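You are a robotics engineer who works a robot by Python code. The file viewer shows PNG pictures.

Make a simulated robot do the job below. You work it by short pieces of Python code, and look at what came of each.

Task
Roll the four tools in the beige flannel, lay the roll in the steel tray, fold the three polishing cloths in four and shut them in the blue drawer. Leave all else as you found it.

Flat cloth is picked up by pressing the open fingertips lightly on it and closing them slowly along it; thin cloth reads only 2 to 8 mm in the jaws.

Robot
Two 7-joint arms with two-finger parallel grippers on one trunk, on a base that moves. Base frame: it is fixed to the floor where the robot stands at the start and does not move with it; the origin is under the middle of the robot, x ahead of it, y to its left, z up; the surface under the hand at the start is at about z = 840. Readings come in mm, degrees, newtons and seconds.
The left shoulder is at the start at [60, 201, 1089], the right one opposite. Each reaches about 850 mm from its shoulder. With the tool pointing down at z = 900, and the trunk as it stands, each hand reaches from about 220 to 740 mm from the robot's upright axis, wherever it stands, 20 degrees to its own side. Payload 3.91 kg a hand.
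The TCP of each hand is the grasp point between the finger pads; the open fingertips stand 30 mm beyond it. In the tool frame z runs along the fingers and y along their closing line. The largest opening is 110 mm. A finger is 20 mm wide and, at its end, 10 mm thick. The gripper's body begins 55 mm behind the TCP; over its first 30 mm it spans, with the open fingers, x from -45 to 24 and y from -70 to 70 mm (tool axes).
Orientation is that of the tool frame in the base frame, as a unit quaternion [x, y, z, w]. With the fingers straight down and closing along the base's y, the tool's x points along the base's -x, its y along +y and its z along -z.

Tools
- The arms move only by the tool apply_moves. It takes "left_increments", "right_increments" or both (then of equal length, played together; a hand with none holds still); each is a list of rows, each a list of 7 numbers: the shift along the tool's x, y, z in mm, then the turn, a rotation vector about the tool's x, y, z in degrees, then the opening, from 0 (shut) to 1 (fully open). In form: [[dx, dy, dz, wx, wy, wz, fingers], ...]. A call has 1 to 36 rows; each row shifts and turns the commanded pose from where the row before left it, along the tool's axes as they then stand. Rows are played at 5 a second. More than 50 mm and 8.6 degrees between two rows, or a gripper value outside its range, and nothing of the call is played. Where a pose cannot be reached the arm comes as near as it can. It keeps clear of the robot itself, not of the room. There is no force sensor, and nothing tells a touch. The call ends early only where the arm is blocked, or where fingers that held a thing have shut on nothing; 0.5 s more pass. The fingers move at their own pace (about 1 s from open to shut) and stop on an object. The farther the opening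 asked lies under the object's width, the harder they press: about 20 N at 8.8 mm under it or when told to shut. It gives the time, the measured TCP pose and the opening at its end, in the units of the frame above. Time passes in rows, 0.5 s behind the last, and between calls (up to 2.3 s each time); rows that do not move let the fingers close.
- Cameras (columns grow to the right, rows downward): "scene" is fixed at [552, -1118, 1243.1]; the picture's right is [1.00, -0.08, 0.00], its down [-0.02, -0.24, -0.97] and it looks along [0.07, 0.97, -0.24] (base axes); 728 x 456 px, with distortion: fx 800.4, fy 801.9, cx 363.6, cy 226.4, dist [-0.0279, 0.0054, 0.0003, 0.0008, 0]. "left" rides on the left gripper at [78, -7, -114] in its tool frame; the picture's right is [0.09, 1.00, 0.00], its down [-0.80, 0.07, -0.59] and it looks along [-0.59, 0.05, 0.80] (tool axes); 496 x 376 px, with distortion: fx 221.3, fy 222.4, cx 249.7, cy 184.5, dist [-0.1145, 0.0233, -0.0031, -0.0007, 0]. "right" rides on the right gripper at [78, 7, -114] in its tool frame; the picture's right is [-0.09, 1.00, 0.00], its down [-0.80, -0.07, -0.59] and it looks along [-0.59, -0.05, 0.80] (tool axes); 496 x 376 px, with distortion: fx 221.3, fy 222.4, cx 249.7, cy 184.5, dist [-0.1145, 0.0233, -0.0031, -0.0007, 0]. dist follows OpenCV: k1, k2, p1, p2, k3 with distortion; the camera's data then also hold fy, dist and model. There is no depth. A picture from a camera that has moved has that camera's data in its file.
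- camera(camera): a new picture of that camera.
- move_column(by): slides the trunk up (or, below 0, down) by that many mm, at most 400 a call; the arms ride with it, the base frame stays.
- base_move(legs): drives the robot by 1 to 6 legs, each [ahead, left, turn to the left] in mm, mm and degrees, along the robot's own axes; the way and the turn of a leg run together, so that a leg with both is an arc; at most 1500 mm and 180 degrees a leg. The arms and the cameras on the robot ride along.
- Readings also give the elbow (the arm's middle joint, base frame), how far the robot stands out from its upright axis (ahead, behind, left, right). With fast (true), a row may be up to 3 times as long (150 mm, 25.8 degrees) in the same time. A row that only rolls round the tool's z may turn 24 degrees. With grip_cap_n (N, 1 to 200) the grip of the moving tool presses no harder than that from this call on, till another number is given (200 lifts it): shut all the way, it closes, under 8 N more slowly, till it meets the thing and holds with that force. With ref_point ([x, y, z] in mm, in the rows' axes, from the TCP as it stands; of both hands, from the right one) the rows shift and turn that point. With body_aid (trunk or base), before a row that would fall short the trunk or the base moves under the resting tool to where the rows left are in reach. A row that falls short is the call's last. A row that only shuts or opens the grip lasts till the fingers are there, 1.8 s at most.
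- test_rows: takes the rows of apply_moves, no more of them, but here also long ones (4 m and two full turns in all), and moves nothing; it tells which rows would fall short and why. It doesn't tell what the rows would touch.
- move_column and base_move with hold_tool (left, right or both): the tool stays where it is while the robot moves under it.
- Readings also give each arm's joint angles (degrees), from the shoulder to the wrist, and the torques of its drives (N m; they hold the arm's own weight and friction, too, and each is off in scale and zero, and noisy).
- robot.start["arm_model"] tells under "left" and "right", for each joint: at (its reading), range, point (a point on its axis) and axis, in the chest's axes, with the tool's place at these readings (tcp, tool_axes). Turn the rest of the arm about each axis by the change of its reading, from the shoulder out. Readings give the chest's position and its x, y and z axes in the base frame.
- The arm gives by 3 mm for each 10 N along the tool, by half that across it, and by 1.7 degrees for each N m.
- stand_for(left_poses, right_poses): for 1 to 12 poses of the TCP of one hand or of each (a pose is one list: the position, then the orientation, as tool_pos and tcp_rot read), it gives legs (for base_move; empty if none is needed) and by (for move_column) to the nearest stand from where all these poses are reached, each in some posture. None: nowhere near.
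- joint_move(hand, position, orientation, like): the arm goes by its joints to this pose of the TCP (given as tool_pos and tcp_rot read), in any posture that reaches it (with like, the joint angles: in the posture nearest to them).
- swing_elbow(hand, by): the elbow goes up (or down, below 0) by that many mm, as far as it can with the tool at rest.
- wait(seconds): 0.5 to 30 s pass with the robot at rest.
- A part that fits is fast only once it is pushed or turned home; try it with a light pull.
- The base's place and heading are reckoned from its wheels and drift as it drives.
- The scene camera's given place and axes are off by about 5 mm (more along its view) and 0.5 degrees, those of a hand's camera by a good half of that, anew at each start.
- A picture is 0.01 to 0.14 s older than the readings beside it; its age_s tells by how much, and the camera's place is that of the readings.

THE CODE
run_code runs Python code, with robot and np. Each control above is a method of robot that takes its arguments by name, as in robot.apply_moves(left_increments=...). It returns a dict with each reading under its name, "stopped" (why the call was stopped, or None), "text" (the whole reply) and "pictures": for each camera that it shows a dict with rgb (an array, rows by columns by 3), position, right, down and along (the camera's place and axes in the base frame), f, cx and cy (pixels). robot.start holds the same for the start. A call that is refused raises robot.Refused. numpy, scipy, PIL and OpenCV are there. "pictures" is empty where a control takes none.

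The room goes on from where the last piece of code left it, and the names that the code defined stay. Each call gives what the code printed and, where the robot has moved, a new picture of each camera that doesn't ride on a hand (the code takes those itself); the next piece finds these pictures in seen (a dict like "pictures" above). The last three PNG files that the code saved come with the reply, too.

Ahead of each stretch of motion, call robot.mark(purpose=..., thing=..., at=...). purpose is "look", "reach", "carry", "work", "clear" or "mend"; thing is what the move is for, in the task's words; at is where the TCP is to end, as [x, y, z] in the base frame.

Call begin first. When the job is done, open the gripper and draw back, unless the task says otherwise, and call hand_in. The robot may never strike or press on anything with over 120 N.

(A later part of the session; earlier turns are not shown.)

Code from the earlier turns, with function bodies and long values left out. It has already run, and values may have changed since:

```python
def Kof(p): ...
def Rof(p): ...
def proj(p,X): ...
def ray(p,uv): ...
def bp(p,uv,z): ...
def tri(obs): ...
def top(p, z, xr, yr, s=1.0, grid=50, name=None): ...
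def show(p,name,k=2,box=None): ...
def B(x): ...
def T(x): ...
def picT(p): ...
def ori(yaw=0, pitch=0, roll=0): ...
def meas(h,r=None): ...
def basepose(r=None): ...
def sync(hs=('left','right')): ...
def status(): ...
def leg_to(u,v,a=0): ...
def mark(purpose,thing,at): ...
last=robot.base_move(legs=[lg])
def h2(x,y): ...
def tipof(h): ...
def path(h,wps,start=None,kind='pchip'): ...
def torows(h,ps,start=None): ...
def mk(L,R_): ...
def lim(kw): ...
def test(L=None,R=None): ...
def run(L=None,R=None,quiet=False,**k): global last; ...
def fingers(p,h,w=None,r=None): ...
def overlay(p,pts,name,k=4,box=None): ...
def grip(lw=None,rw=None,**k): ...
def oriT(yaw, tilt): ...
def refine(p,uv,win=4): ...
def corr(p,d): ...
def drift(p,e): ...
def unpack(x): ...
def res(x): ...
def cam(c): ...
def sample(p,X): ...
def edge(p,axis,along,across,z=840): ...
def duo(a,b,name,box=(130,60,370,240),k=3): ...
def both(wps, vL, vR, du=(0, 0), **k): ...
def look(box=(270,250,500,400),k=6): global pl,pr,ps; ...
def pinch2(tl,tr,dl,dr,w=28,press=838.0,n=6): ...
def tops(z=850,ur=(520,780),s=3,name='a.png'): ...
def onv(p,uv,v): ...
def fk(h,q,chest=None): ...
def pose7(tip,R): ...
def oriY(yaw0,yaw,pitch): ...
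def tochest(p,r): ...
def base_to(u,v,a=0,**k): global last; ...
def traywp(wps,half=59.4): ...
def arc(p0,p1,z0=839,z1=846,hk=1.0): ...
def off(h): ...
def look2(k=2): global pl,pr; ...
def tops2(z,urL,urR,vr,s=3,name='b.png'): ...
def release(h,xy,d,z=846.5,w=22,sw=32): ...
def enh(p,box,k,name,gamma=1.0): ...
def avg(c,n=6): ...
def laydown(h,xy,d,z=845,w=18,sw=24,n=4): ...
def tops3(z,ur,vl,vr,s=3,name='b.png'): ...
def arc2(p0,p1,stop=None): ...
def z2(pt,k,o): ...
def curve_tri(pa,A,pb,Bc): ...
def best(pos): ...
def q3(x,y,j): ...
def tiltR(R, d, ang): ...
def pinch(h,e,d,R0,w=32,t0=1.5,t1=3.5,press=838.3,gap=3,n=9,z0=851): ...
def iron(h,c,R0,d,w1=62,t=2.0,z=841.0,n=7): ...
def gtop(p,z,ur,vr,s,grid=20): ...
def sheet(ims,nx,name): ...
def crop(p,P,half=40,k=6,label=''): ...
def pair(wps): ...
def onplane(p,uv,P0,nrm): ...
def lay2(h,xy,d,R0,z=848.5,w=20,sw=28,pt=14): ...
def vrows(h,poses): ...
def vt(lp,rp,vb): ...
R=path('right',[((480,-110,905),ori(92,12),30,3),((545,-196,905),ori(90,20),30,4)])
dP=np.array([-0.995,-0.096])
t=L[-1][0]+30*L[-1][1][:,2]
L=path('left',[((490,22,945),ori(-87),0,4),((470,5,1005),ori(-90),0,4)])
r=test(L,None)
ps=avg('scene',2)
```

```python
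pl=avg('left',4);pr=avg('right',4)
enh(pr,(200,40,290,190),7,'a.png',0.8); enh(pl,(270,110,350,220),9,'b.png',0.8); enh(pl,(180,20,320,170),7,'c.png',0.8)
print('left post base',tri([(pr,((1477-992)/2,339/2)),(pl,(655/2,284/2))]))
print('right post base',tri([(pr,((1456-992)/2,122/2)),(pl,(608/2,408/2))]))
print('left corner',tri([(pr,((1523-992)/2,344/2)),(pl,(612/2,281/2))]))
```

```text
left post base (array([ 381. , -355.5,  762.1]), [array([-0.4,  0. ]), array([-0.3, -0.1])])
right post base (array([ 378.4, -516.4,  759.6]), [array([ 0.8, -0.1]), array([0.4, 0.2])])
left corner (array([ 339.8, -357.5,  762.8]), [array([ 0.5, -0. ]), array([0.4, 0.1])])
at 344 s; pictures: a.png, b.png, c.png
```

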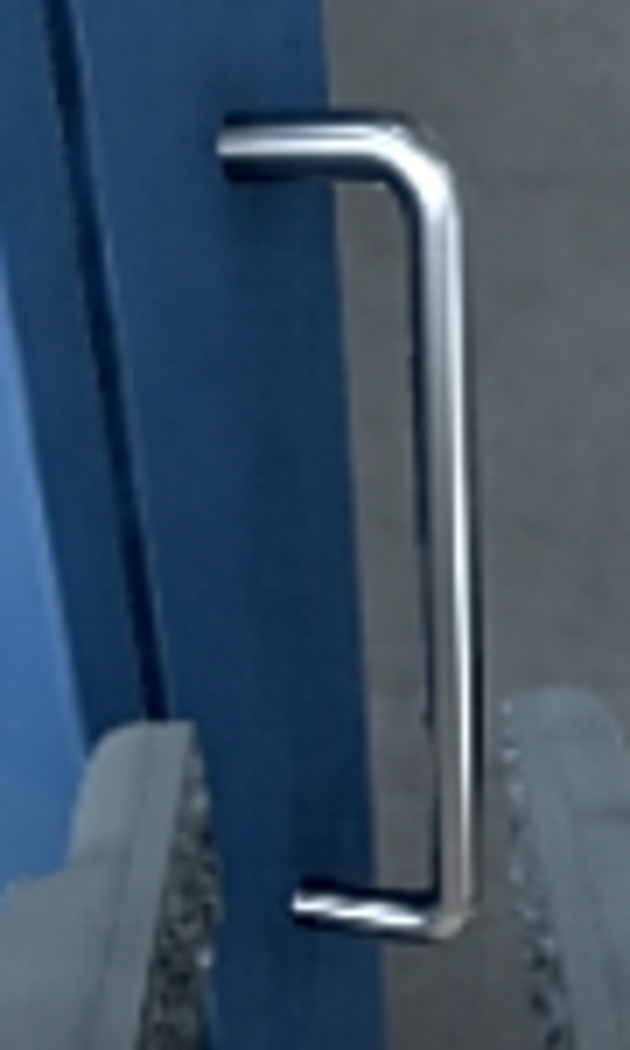

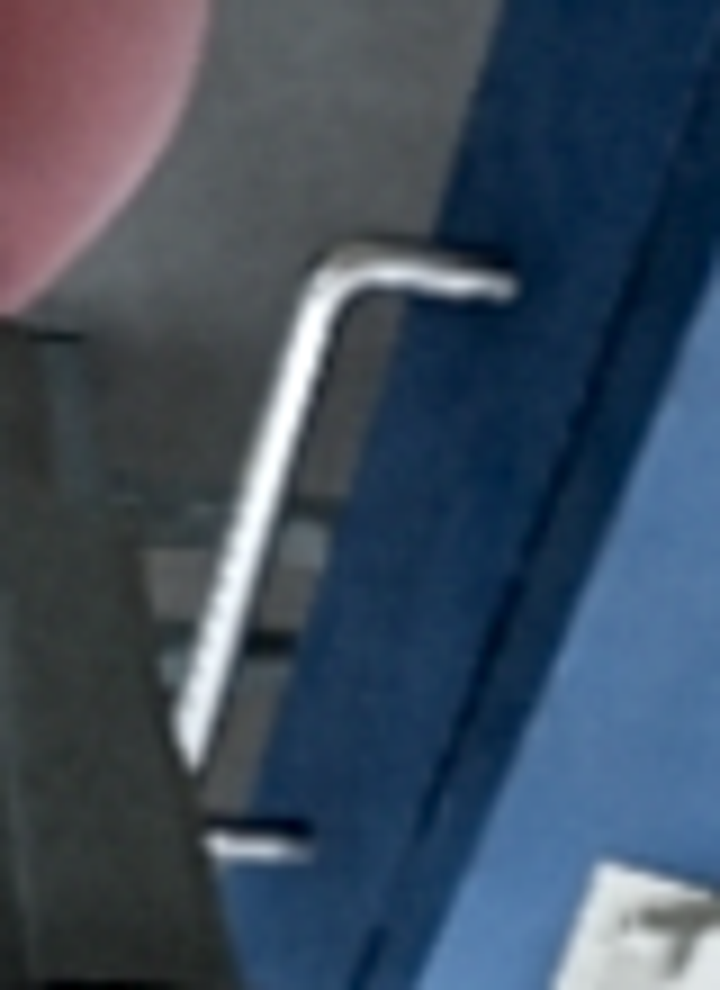

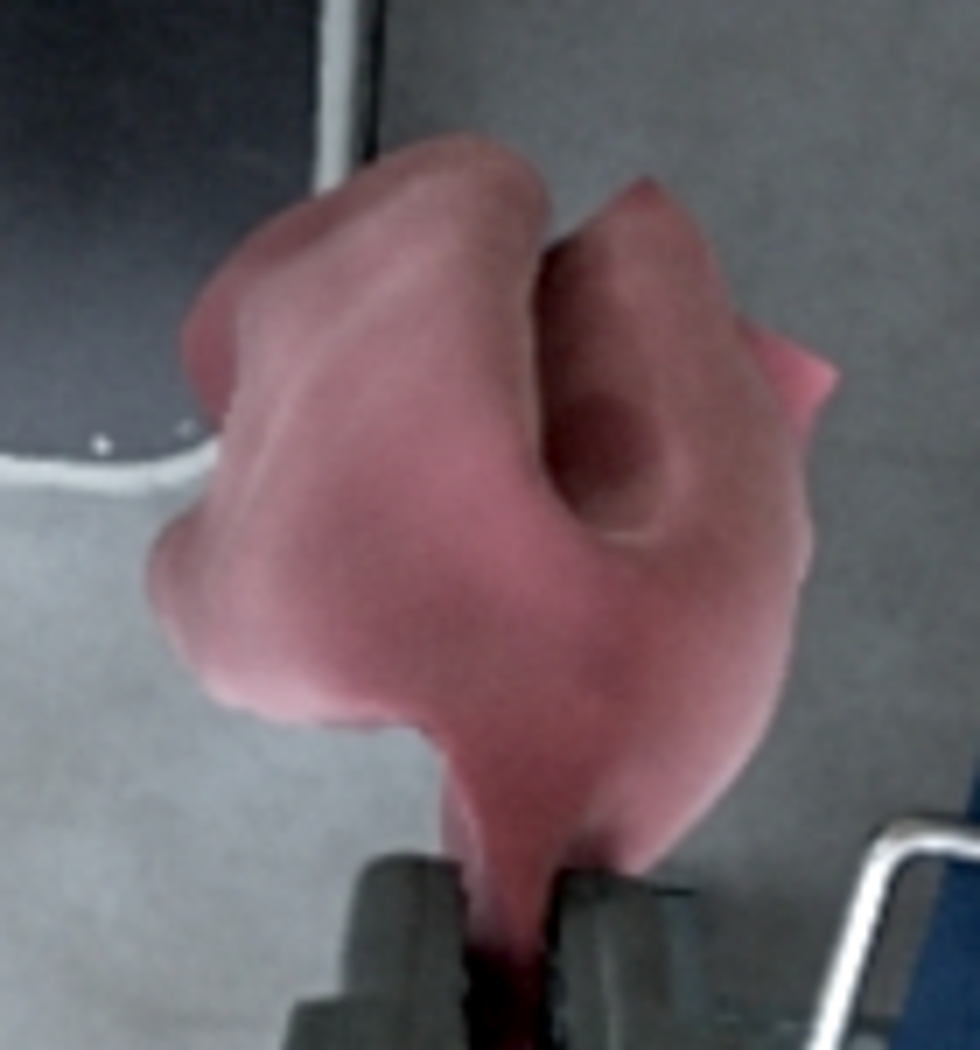

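```python
for y in (250,450,650,850):
    x={250:433,450:445,650:455,850:455}[y]
    print(bp(pr,(200+x/7-.5,40+y/7-.5),760).round(1))
def hp(u,v,pt,dz=0,dep=11):
    R=ori(90,pt); return (np.array([u,v,760.+dz])+dep*R[:,2],R)
oR=off('right'); bu,bv=338.3+oR[0],-480+oR[1]
t1,R1=hp(bu,bv,21,dz=-1)
R=path('right',[(t1-R1[:,2]*45,R1,30,4),(t1,R1,30,4)])
W=[(*hp(bu-s,bv,pt,dz=-1),0,n) for s,pt,n in [(25,20,3),(90,10,3),(170,0,4),(240,0,4)]]
R2=path('right',W,start=R[-1])
r=test(None,R+R2)
```

```text
[[ 341.4 -498.9  760. ]]
[[ 340.8 -463.2  760. ]]
[[ 340.6 -422.7  760. ]]
[[ 342.4 -375.6  760. ]]
{'right_increments': (np.float64(36.8), np.float64(3.3), 22)}
every row is in reach
at 344 s; pictures: scene
```

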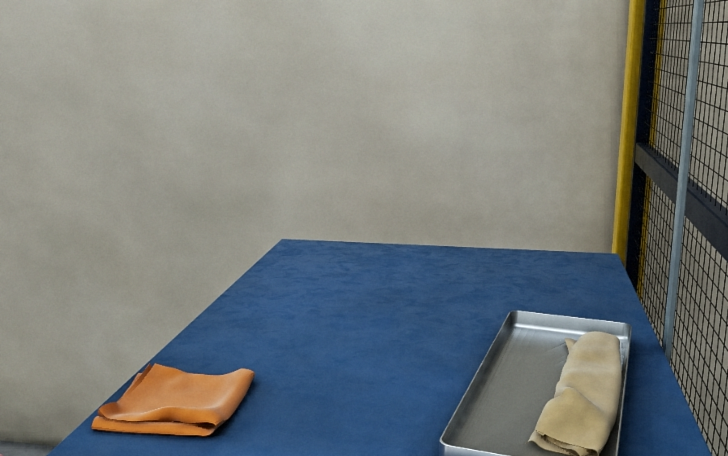

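```python
mark('reach','blue drawer',(334,-480,778))
bu=340.5+oR[0]
t1,R1=hp(bu,bv,21,dz=-1)
R=path('right',[(t1-R1[:,2]*45,R1,30,4),(t1,R1,30,4)])
run(None,R)
pr=avg('right',3); show(pr,'a.png',2.5)
```

```text
t 346.4 base [ -91.1 -186.1   -0.1] chest z 1089.0 stopped None
left tcp [ 224.2 -268.1 1036.2] tip [ 224.1 -268.1 1006.2] err [0.1 0.6 1.4] [-0.   0.2  0.2] w 7.8 q [-40.6, 36.4, 14.9, 101.7, -23.2, 61.8, -20.6] tq [-3.68, -16.45, 1.48, -5.98, 0.0, 0.05, -0.08]
right tcp [ 333.5 -480.1  777.7] tip [ 344.1 -480.3  749.7] err [ 3.3 -2.9  1. ] [-0.2  0.2 -0.1] w 30.5 q [-12.3, 60.4, -43.9, 119.9, -49.0, -26.8, -47.9] tq [-5.71, -9.21, -0.96, -0.15, 0.23, -0.33, -0.06]
at 346 s; pictures: scene, a.png
```

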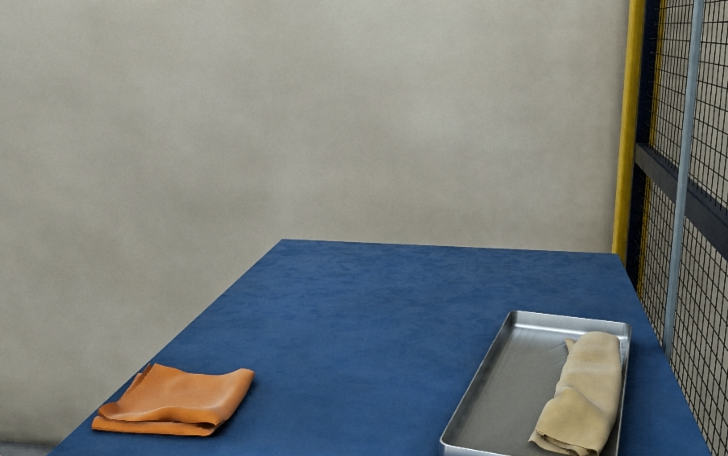

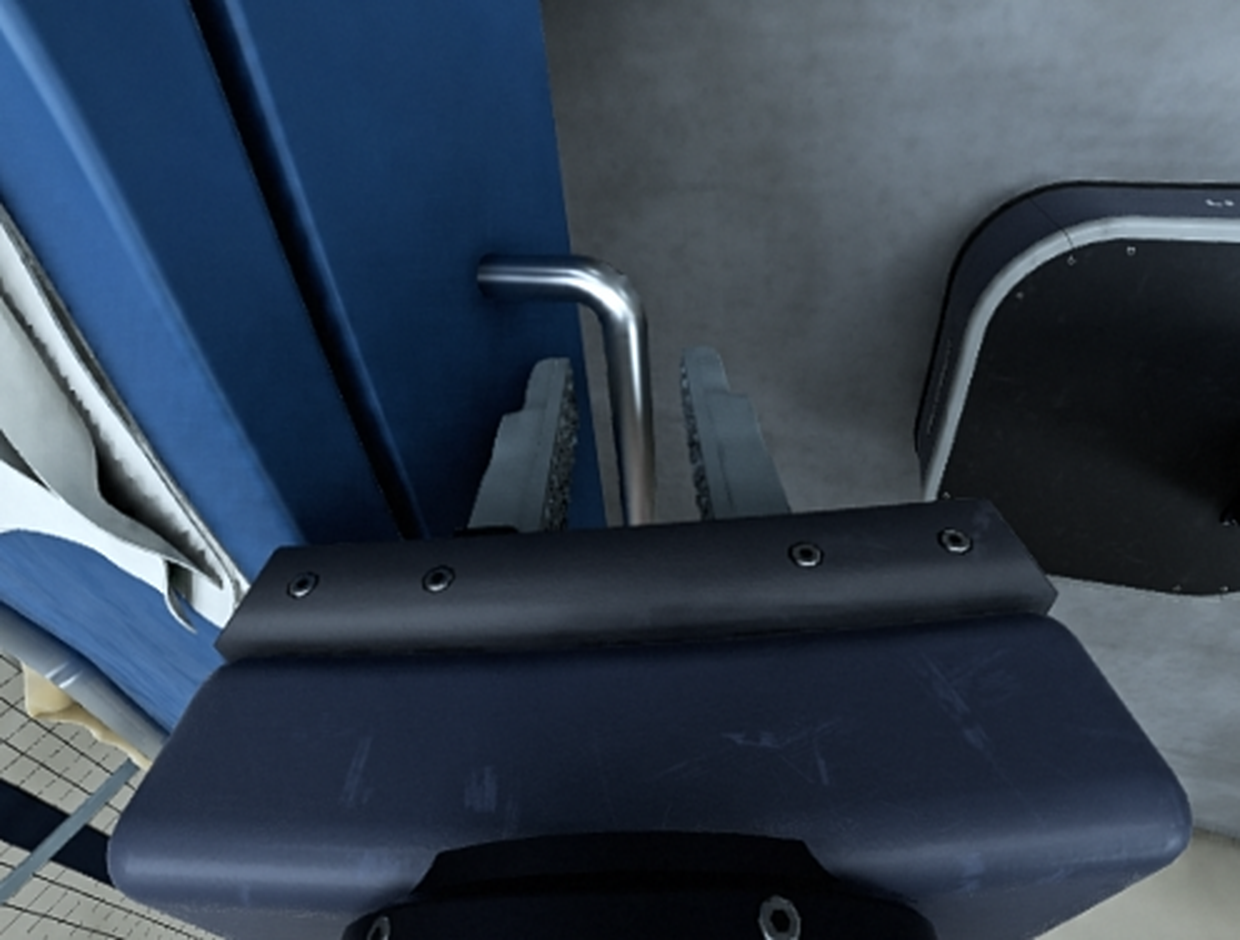

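```python
mark('work','blue drawer',(170,-480,779))
R=path('right',[(None,None,0,3)])
W=[(*hp(bu-s,bv,pt,dz=-1),0,n) for s,pt,n in [(20,20,3),(90,10,4),(170,0,5)]]
R+=path('right',W,start=R[-1])
r=test(None,R)
if 'every row' in r['text']:
    run(None,R)
    pl=avg('left',3);pr=avg('right',3); duo(pl,pr,'a.png',box=(0,0,496,376),k=2)
```

```text
{'right_increments': (np.float64(19.4), np.float64(2.5), 15)}
every row is in reach
t 350.5 base [ -91.1 -186.1   -0.1] chest z 1088.4 stopped None
left tcp [ 224.2 -267.8 1036.1] tip [ 224.1 -267.8 1006.1] err [0.1 0.9 1.3] [-0.   0.2  0.2] w 7.8 q [-40.6, 36.4, 14.9, 101.6, -23.1, 61.9, -20.7] tq [-3.7, -17.21, 1.67, -6.15, 0.07, 0.13, -0.14]
right tcp [ 169.9 -478.7  780.6] tip [ 170.1 -478.7  750.6] err [ 3.  -1.5  2.6] [ 0.  -0.3 -0.2] w 12.0 q [-8.9, 56.4, -45.3, 136.7, -59.0, -20.4, -49.3] tq [-3.24, -7.1, -1.33, 2.53, -0.07, 1.37, -0.1]
at 353 s; pictures: scene, a.png
```

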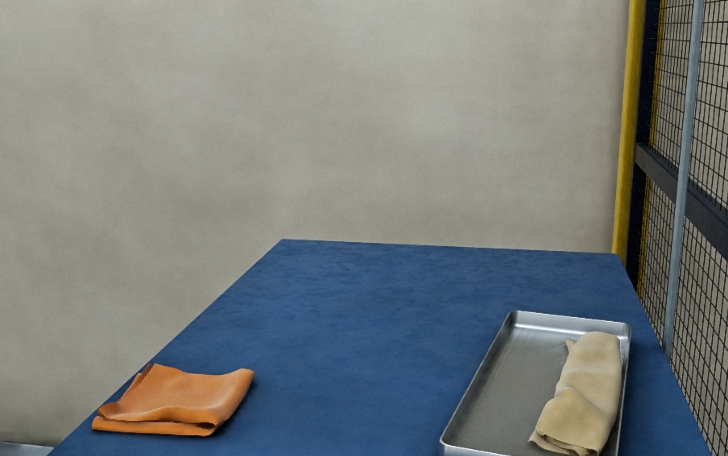

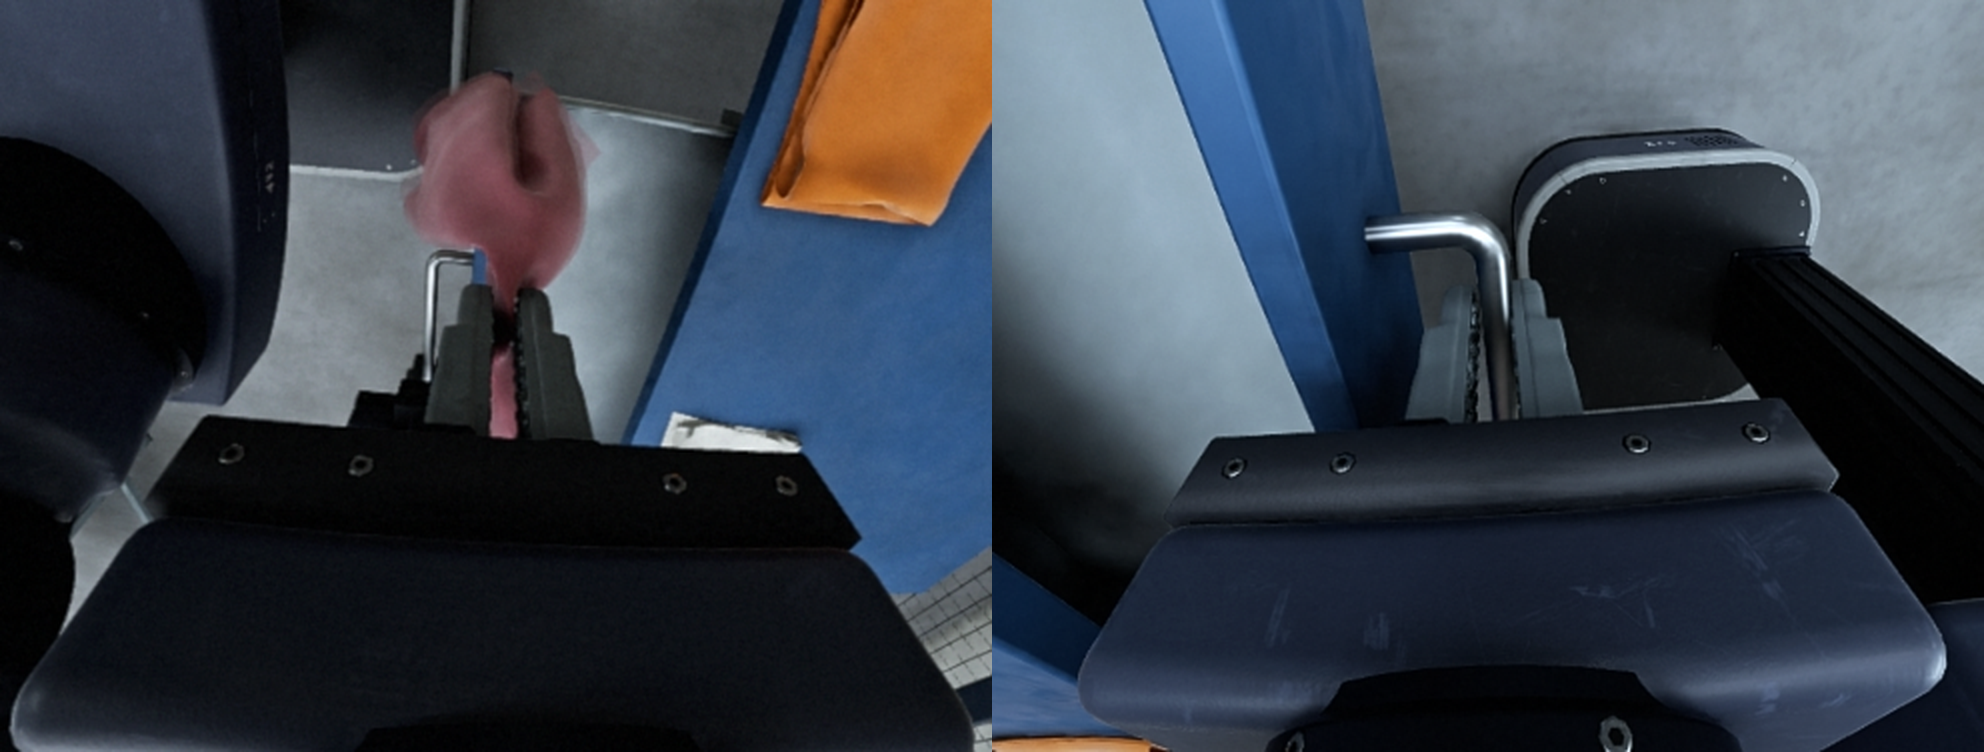

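```python
for s in (280,265,250,240):
    R=path('right',[(*hp(bu-s,bv-3,0,dz=0.5),0,8)],kind='lin')
    r=test(None,R)
    if 'every row' in r['text']: break
print(s)
if s>265: s=265; R=path('right',[(*hp(bu-s,bv-1,0,dz=0.5),0,8)],kind='lin')
mark('work','blue drawer',(340.5-s,-480,779))
run(None,R)
pl=avg('left',3);pr=avg('right',3); duo(pl,pr,'a.png',box=(0,0,496,376),k=2)
```

```text
{'right_increments': (np.float64(13.8), np.float64(0.0), 8)}
every row is in reach
280
t 356.1 base [ -91.1 -186.1   -0.1] chest z 1088.4 stopped None
left tcp [ 224.3 -267.5 1036.6] tip [ 224.2 -267.5 1006.6] err [0.2 1.2 1.8] [-0.   0.2  0.2] w 7.8 q [-40.7, 36.3, 14.9, 101.6, -23.1, 61.9, -20.7] tq [-3.56, -15.65, 1.44, -5.81, -0.02, -0.06, -0.06]
right tcp [  75.5 -477.6  780.7] tip [  75.5 -477.4  750.7] err [3.6 0.7 1.2] [ 0.3  0.  -0.2] w 12.0 q [-4.0, 71.4, -55.0, 149.4, -46.2, -47.6, -69.7] tq [-2.32, -7.12, -4.24, 4.76, 1.75, 1.82, -0.13]
at 358 s; pictures: scene, a.png
```

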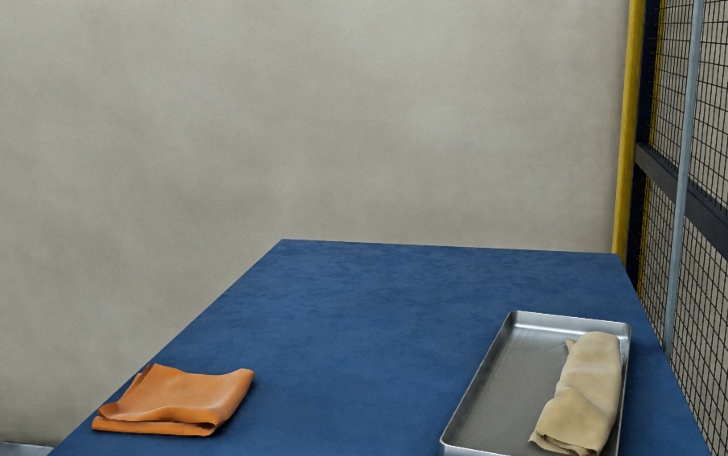

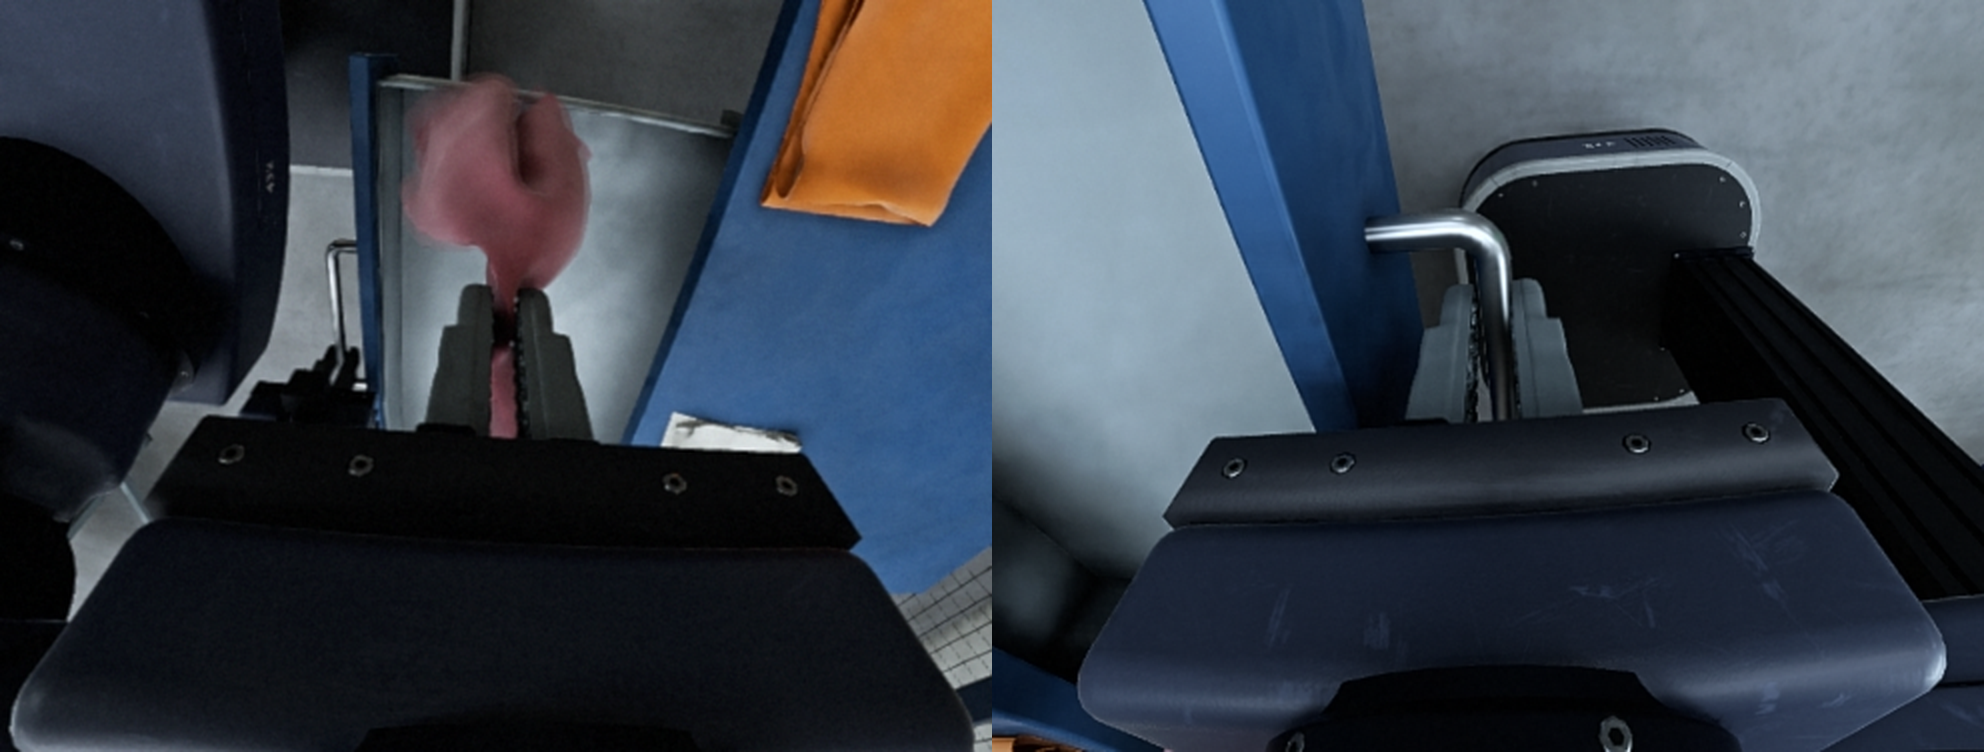

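```python
mark('clear','blue drawer',(255,-545,945))
t=tipof('right')
R=path('right',[(None,None,28,2),((t[0],t[1],790),None,28,2),((t[0]+25,t[1]-15,850),None,30,2),((160,-520,900),None,30,3),((255,-545,915),None,30,3)])
r=test(None,R)
if 'every row' in r['text']:
    run(None,R)
    pl=avg('left',1);pr=avg('right',4); duo(pl,pr,'a.png',box=(0,0,496,376),k=2); enh(pr,(60,0,440,230),4,'b.png',0.8)
```

```text
{'right_increments': (np.float64(36.4), np.float64(0.0), 12)}
right hand would fall short: row 4 (row 4: joint 4 at its end (1 is at the shoulder); short by 5.0 mm and 0.0 degrees; another posture of the arm reaches the last pose; with body_aid the robot looks for a place from which the rows are in reach)
at 359 s; pictures: scene
```

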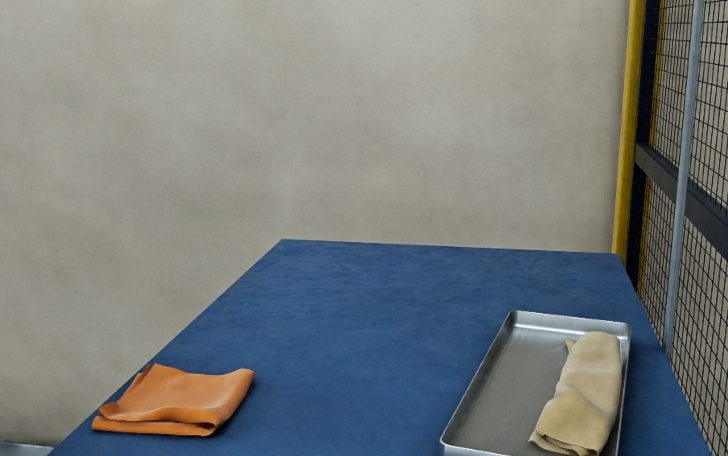

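```python
R=path('right',[(None,None,28,2),((t[0],t[1]-4,782),ori(90,0,4),28,2),((t[0]+8,t[1]-45,835),ori(90,0,4),30,2),((150,-550,890),ori(90),30,3),((255,-550,915),None,30,3)])
r=test(None,R)
if 'every row' in r['text']:
    run(None,R)
    pl=avg('left',1);pr=avg('right',4); duo(pl,pr,'a.png',box=(0,0,496,376),k=2); enh(pr,(60,0,440,230),4,'b.png',0.8)
```

```text
{'right_increments': (np.float64(39.5), np.float64(2.0), 12)}
every row is in reach
t 362.2 base [ -91.1 -186.2   -0.1] chest z 1089.5 stopped None
left tcp [ 224.  -268.1 1036.4] tip [ 223.9 -268.1 1006.4] err [-0.   0.6  1.6] [-0.   0.2  0.2] w 7.8 q [-40.6, 36.5, 14.9, 101.7, -23.2, 61.7, -20.6] tq [-3.54, -15.87, 1.59, -6.0, 0.04, 0.05, -0.1]
right tcp [ 258.7 -551.8  947.9] tip [ 258.6 -551.9  917.9] err [ 3.7 -1.8  2.9] [-0.3  0.2  0.2] w 31.0 q [-35.9, 54.8, -91.3, 117.6, -127.7, -55.6, 14.3] tq [-4.36, -6.31, -2.52, -3.04, 0.09, 0.25, -0.07]
at 362 s; pictures: scene, a.png, b.png
```

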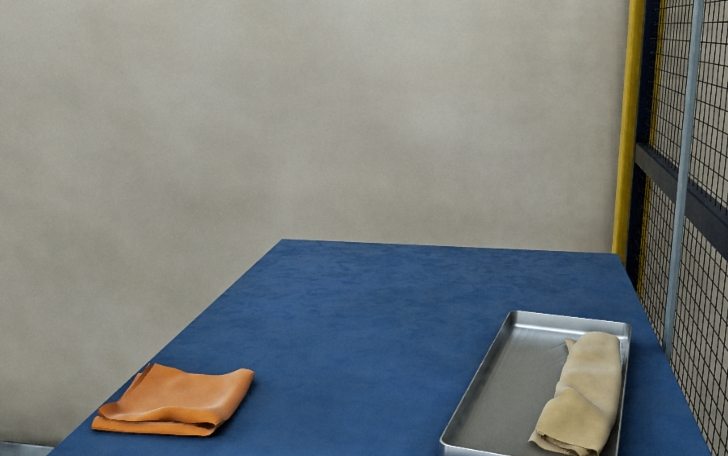

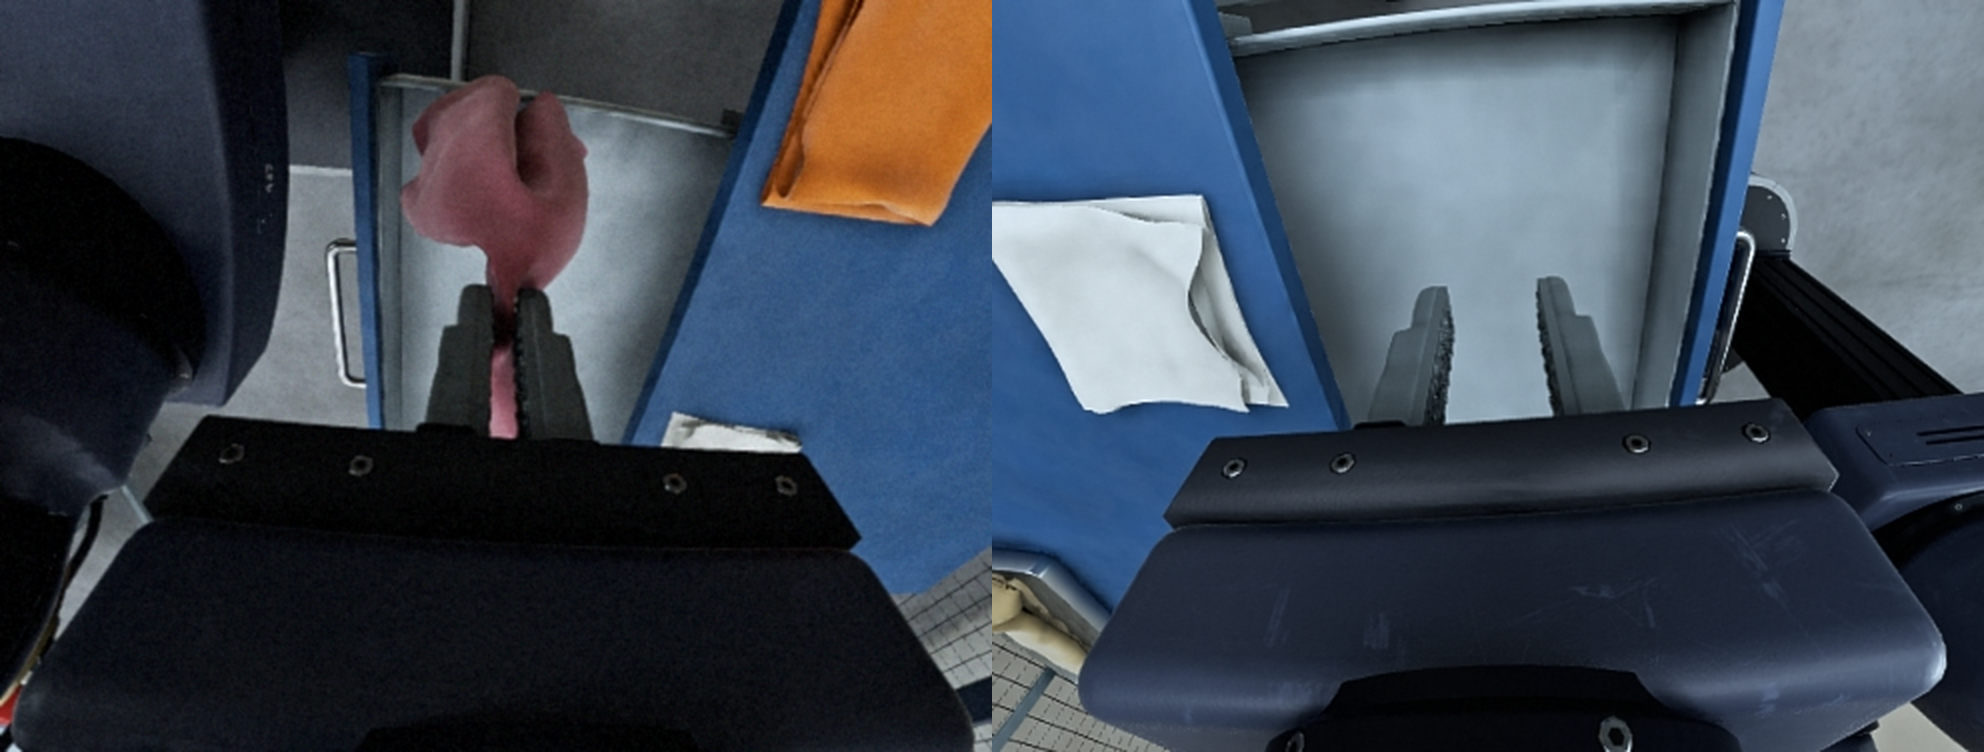

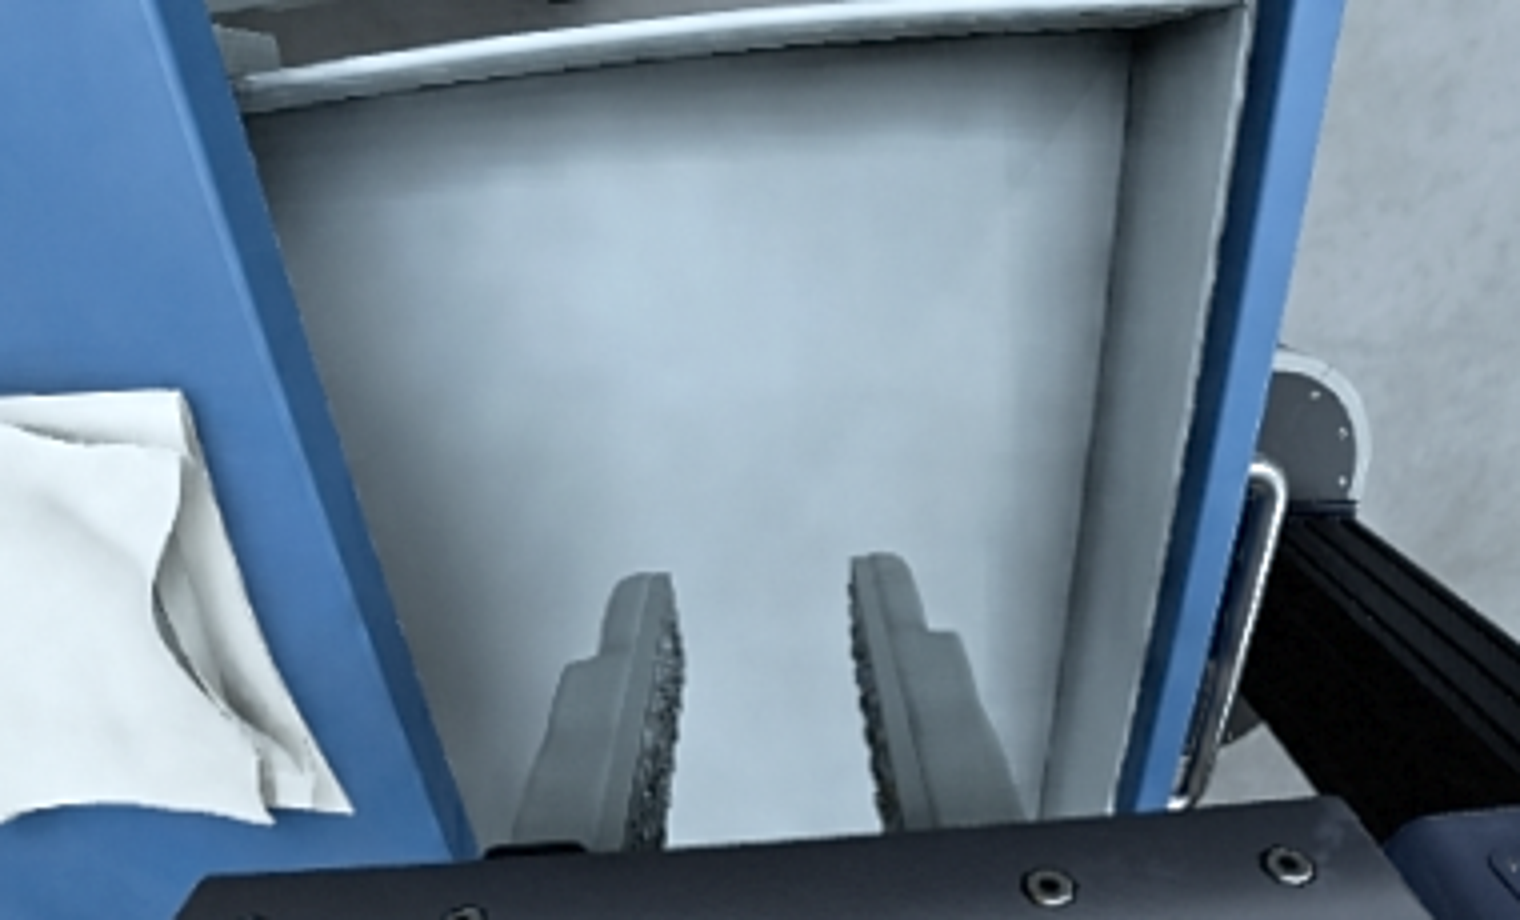

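```python
print([l for l in last['text'].split('\n') if 'elbow' in l], [T(np.array(last[k])).round(0) for k in last if 'elbow' in k])
pl=avg('left',8)
enh(pl,(160,15,260,215),6,'a.png',0.7)
def uz(p,uvs):
    # line in the (u,z) plane for a v-parallel edge
    d=np.array([ray(p,uv)[0] for uv in uvs]); return p['position'],d[:,0]/d[:,2]
P1,s1=uz(pr,[(60+1130/4-.5,60/4-.5),(60+1107/4-.5,300/4-.5),(60+1080/4-.5,540/4-.5),(60+1046/4-.5,790/4-.5)])
print(P1,s1)
for z in (705,715,725): print(z,P1[0]+s1*(z-P1[2]))
P2,s2=uz(pr,[(60+1247/4-.5,60/4-.5),(60+1208/4-.5,300/4-.5),(60+1165/4-.5,540/4-.5),(60+1118/4-.5,790/4-.5)])
for z in (785,795,805): print('top',z,P2[0]+s2*(z-P2[2]))
```

```text
['left_elbow: [115.0, -42.0, 1390.0]', 'right_elbow: [112.0, -338.0, 1329.0]'] [array([ 122.,  -12., 1390.]), array([ 193., -299., 1329.])]
[ 252.6 -630.4 1064. ] [0.4 0.4 0.4 0.4]
705 [124.4 124.9 125.3 126.4]
715 [128.  128.4 128.9 129.9]
725 [131.5 132.  132.4 133.4]
top 785 [120.8 122.1 123.5 123.7]
top 795 [125.5 126.8 128.2 128.3]
top 805 [130.2 131.5 132.8 132.9]
at 362 s; pictures: a.png
```

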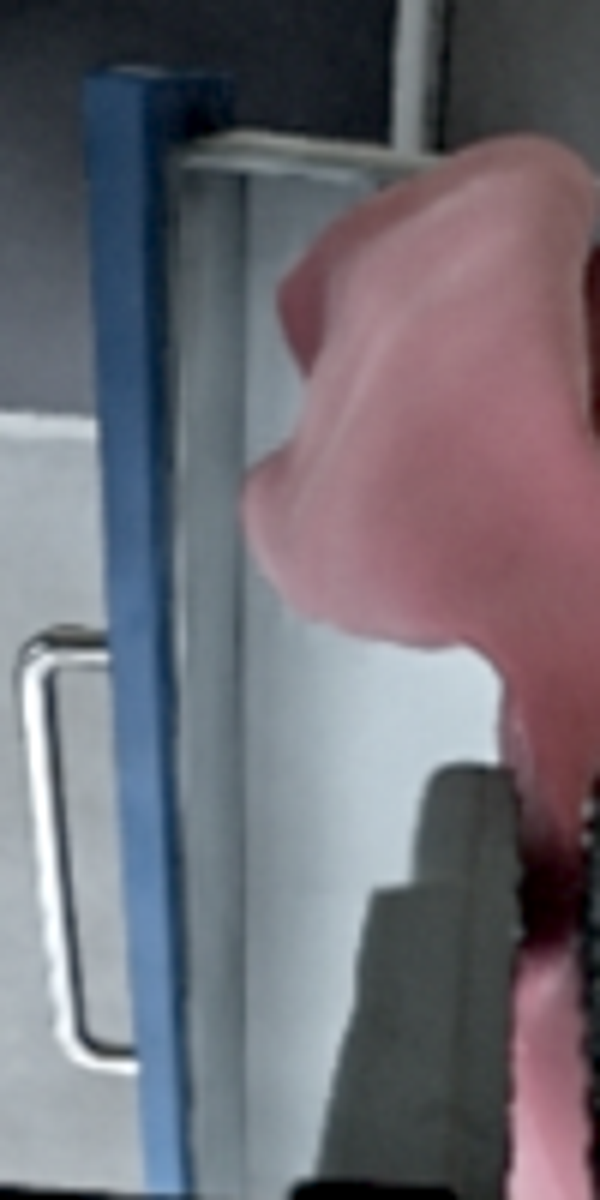

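```python
P3,s3=uz(pl,[(160+245/6-.5,15+y/6-.5) for y in (250,700,1000,1180)])
print(P3)
for z in (700,710,720,730): print(z,(P1[0]+s1*(z-P1[2])).round(1),(P3[0]+s3*(z-P3[2])).round(1))
P4,s4=uz(pl,[(160+x/6-.5,15+y/6-.5) for x,y in ((178,250),(182,700),(192,1000))])
for z in (775,785,795): print('top',z,(P2[0]+s2*(z-P2[2])).round(1),(P4[0]+s4*(z-P4[2])).round(1))
for z in (715,790):
    print('left wall',z,bp(pl,(160+245/6-.5,15+175/6-.5),z).round(0),bp(pl,(160+180/6-.5,15+168/6-.5),z).round(0),bp(pl,(360,67),z).round(0))
    print('right wall',z,bp(pr,(60+1131/4-.5,30/4-.5),z).round(0),bp(pr,(60+700/4-.5,56/4-.5),z).round(0),bp(pr,(60+700/4-.5,38/4-.5),z).round(0),bp(pr,(60+700/4-.5,14/4-.5),z).round(0))
```

```text
[ 213.3 -190.5 1145.7]
700 [122.6 123.1 123.6 124.6] [129.6 128.9 126.6 124.1]
710 [126.2 126.6 127.1 128.1] [131.5 130.8 128.6 126.1]
720 [129.8 130.2 130.7 131.6] [133.3 132.7 130.5 128.1]
730 [133.3 133.8 134.2 135.1] [135.2 134.6 132.4 130.1]
top 775 [116.1 117.4 118.9 119.1] [126.8 124.2 122.8]
top 785 [120.8 122.1 123.5 123.7] [129.1 126.6 125.2]
top 795 [125.5 126.8 128.2 128.3] [131.4 129.  127.7]
left wall 715 [[ 132. -221.  715.]] [[ 114. -221.  715.]] [[ 419. -223.  715.]]
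right wall 715 [[ 128. -649.  715.]] [[ 270. -651.  715.]] [[ 269. -656.  715.]] [[ 268. -662.  715.]]
left wall 790 [[ 146. -216.  790.]] [[ 131. -216.  790.]] [[ 383. -217.  790.]]
right wall 790 [[ 155. -645.  790.]] [[ 266. -646.  790.]] [[ 265. -650.  790.]] [[ 265. -655.  790.]]
at 362 s; pictures: none, as the robot has not moved
```

```python
uD=252
R=path('right',[((420,-540,915),ori(88),31,4),((541,-530,880),ori(85.4),31,4)])
L=path('left',[((236,-320,985),ori(-55),0,5),((uD,-460,905),ori(0),0,7),((uD,-478,868),None,0,3),((uD,-465,848),None,0,3),((uD,-420,808),None,0,4),((uD,-365,765),None,0,4),((uD,-315,742),None,0,4),((uD,-275,738),None,0,4)])
r=test(L,R)
```

```text
{'left_increments': (np.float64(27.7), np.float64(7.9), 34), 'right_increments': (np.float64(45.6), np.float64(0.7), 34)}
left hand would fall short: row 1, 3 (row 1: the arm would meet the other arm; short by 4.0 mm and 4.0 degrees; another posture of the arm reaches the last pose; with body_aid the robot looks for a place from which the rows are in reach)
at 362 s; pictures: scene
```

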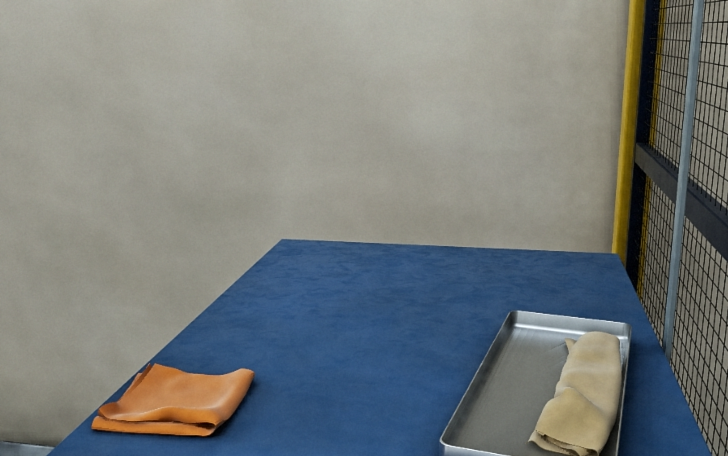

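```python
mark('reach','white polishing cloth',(541,-530,910))
R=path('right',[((420,-545,915),ori(88),31,4),((538,-528,882),ori(85.4),31,4)])
r=test(None,R)
if 'every row' in r['text']:
    run(None,R); print([T(np.array(last[k])).round(0) for k in last if 'elbow' in k])
    pr=avg('right',4); top(pr,849,(380,620),(-640,-400),4,grid=20,name='b.png')
    test(L,None)
```

```text
{'right_increments': (np.float64(45.8), np.float64(0.7), 8)}
every row is in reach
t 365.1 base [ -91.1 -186.1   -0.1] chest z 1089.2 stopped None
left tcp [ 224.3 -268.2 1036.2] tip [ 224.2 -268.2 1006.2] err [0.2 0.5 1.4] [-0.   0.2  0.2] w 7.8 q [-40.7, 36.4, 14.9, 101.8, -23.2, 61.8, -20.6] tq [-3.7, -16.35, 1.55, -5.99, -0.01, 0.01, -0.07]
right tcp [ 541.4 -531.5  914.3] tip [ 541.3 -531.6  884.3] err [ 3.4 -3.5  2.3] [-0.3  0.1  0.1] w 31.0 q [-8.8, 69.7, -61.8, 50.4, -141.2, -72.1, 64.0] tq [-7.3, -13.67, -1.97, -5.41, -0.03, 0.0, -0.06]
[array([ 122.,  -12., 1390.]), array([ 284., -379., 1216.])]
{'left_increments': (np.float64(27.7), np.float64(7.9), 34)}
left hand would fall short: row 3, 4, 5, 6, 7, 8, 9, 10, 11, 12, 13, 14, 15, 17, 18, 19, 20, 21, 22, 23, 24, 25, 26, 27, 28, 29, 30, 31, 32, 33, 34 (row 3: the arm would meet the other arm; short by 8.0 mm and 5.0 degrees; another posture of the arm reaches the last pose; with body_aid the robot looks for a place from which the rows are in reach)
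at 365 s; pictures: scene, b.png
```

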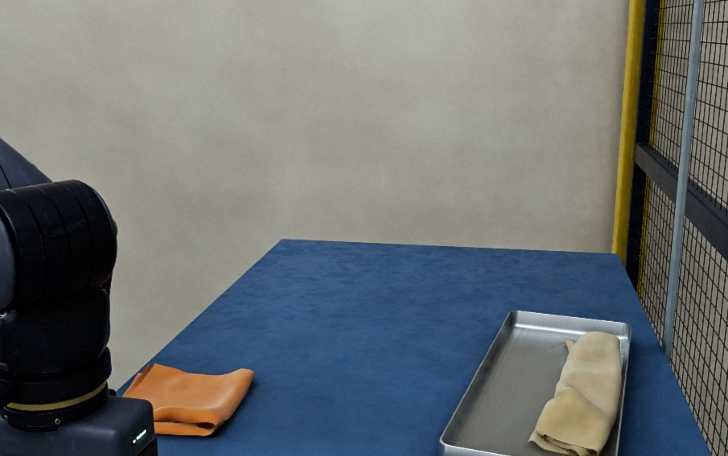

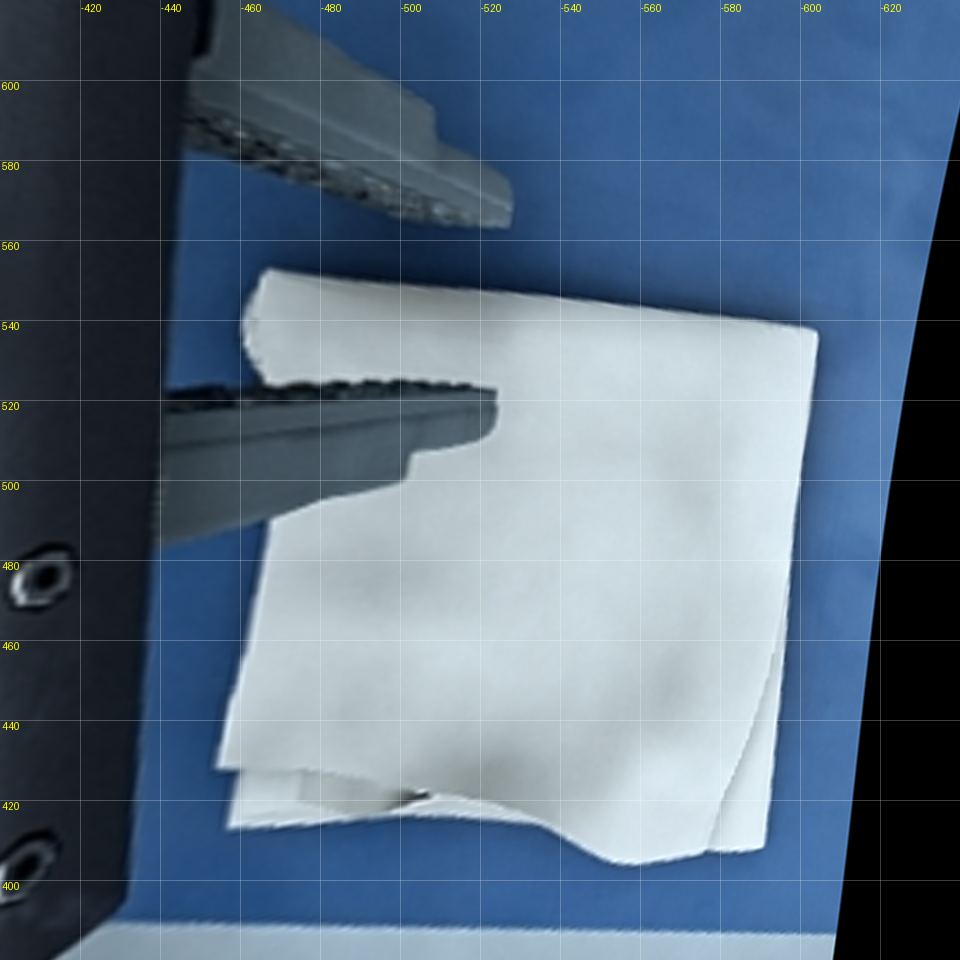

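```python
def vr(lp,rp):
    n=max(len(lp),len(rp)); 
    kw={}
    if lp: kw['left_increments']=vrows('left',lp+[lp[-1]]*(n-len(lp)))
    if rp: kw['right_increments']=vrows('right',rp+[rp[-1]]*(n-len(rp)))
    return robot.test_rows(**kw)['text']
pre=[((522,-530,840),ori(84)),((510,-530,885),ori(84)),((460,-530,1000),ori(84))]
A_=pre+[((330,-500,990),ori(45)),((255,-440,900),ori(0)),((255,-430,860),ori(0)),((255,-500,790),ori(0)),((255,-610,728),ori(0))]
B_=pre+[((300,-570,990),ori(90)),((175,-572,900),ori(90)),((175,-572,850),ori(90)),((240,-572,780),ori(90)),((310,-572,725),ori(90,5))]
print('v-drag',vr([],A_)); print('u-drag',vr([],B_))
print('v-drag, left aside',vr([((260,-130,1006),ori(-90))],A_))
```

```text
v-drag every row is in reach
u-drag every row is in reach
v-drag, left aside every row is in reach
at 365 s; pictures: scene
```

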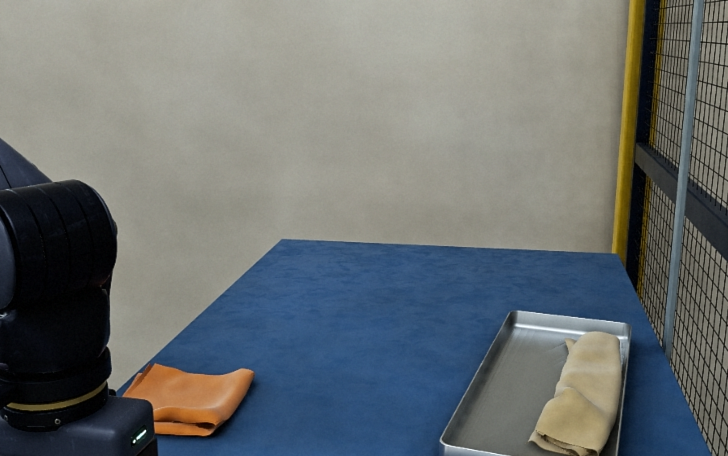

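```python
mark('carry','white polishing cloth',(500,-530,925))
dW=np.array([-0.993,0.117])
R=pinch('right',(545.5,-534),dW,ori(83.3),w=34,t0=2.5,t1=2.0,gap=6,z0=864,press=840.3)
t=R[-1][0]+30*R[-1][1][:,2]
R+=path('right',[((t[0],t[1],847),None,0,1),((t[0]-18,t[1]+2,893),ori(83.3),0,4),(None,None,0,1)],start=R[-1])
r=test(None,R)
if 'every row' in r['text']:
    run(None,R); pr=avg('right',3); pl=cam('left')
    enh(pr,(140,20,400,220),5,'a.png',1.5); show(pl,'b.png',2)
```

```text
{'right_increments': (np.float64(16.6), np.float64(1.1), 24)}
every row is in reach
t 370.3 base [ -91.1 -186.2   -0.1] chest z 1088.7 stopped None
left tcp [ 224.4 -268.3 1036.3] tip [ 224.3 -268.3 1006.3] err [0.3 0.4 1.5] [-0.   0.2  0.2] w 7.8 q [-40.7, 36.4, 14.9, 101.7, -23.1, 61.9, -20.6] tq [-3.98, -17.16, 1.56, -5.68, 0.0, -0.04, -0.04]
right tcp [ 500.1 -528.2  925.3] tip [ 500.  -528.6  895.3] err [ 3.8 -3.   2.3] [-0.6  0.4 -0. ] w 2.2 q [-14.4, 63.1, -60.4, 64.7, -145.2, -66.1, 63.3] tq [-6.66, -12.54, -2.13, -5.33, -0.02, 0.06, -0.06]
at 370 s; pictures: scene, a.png, b.png
```

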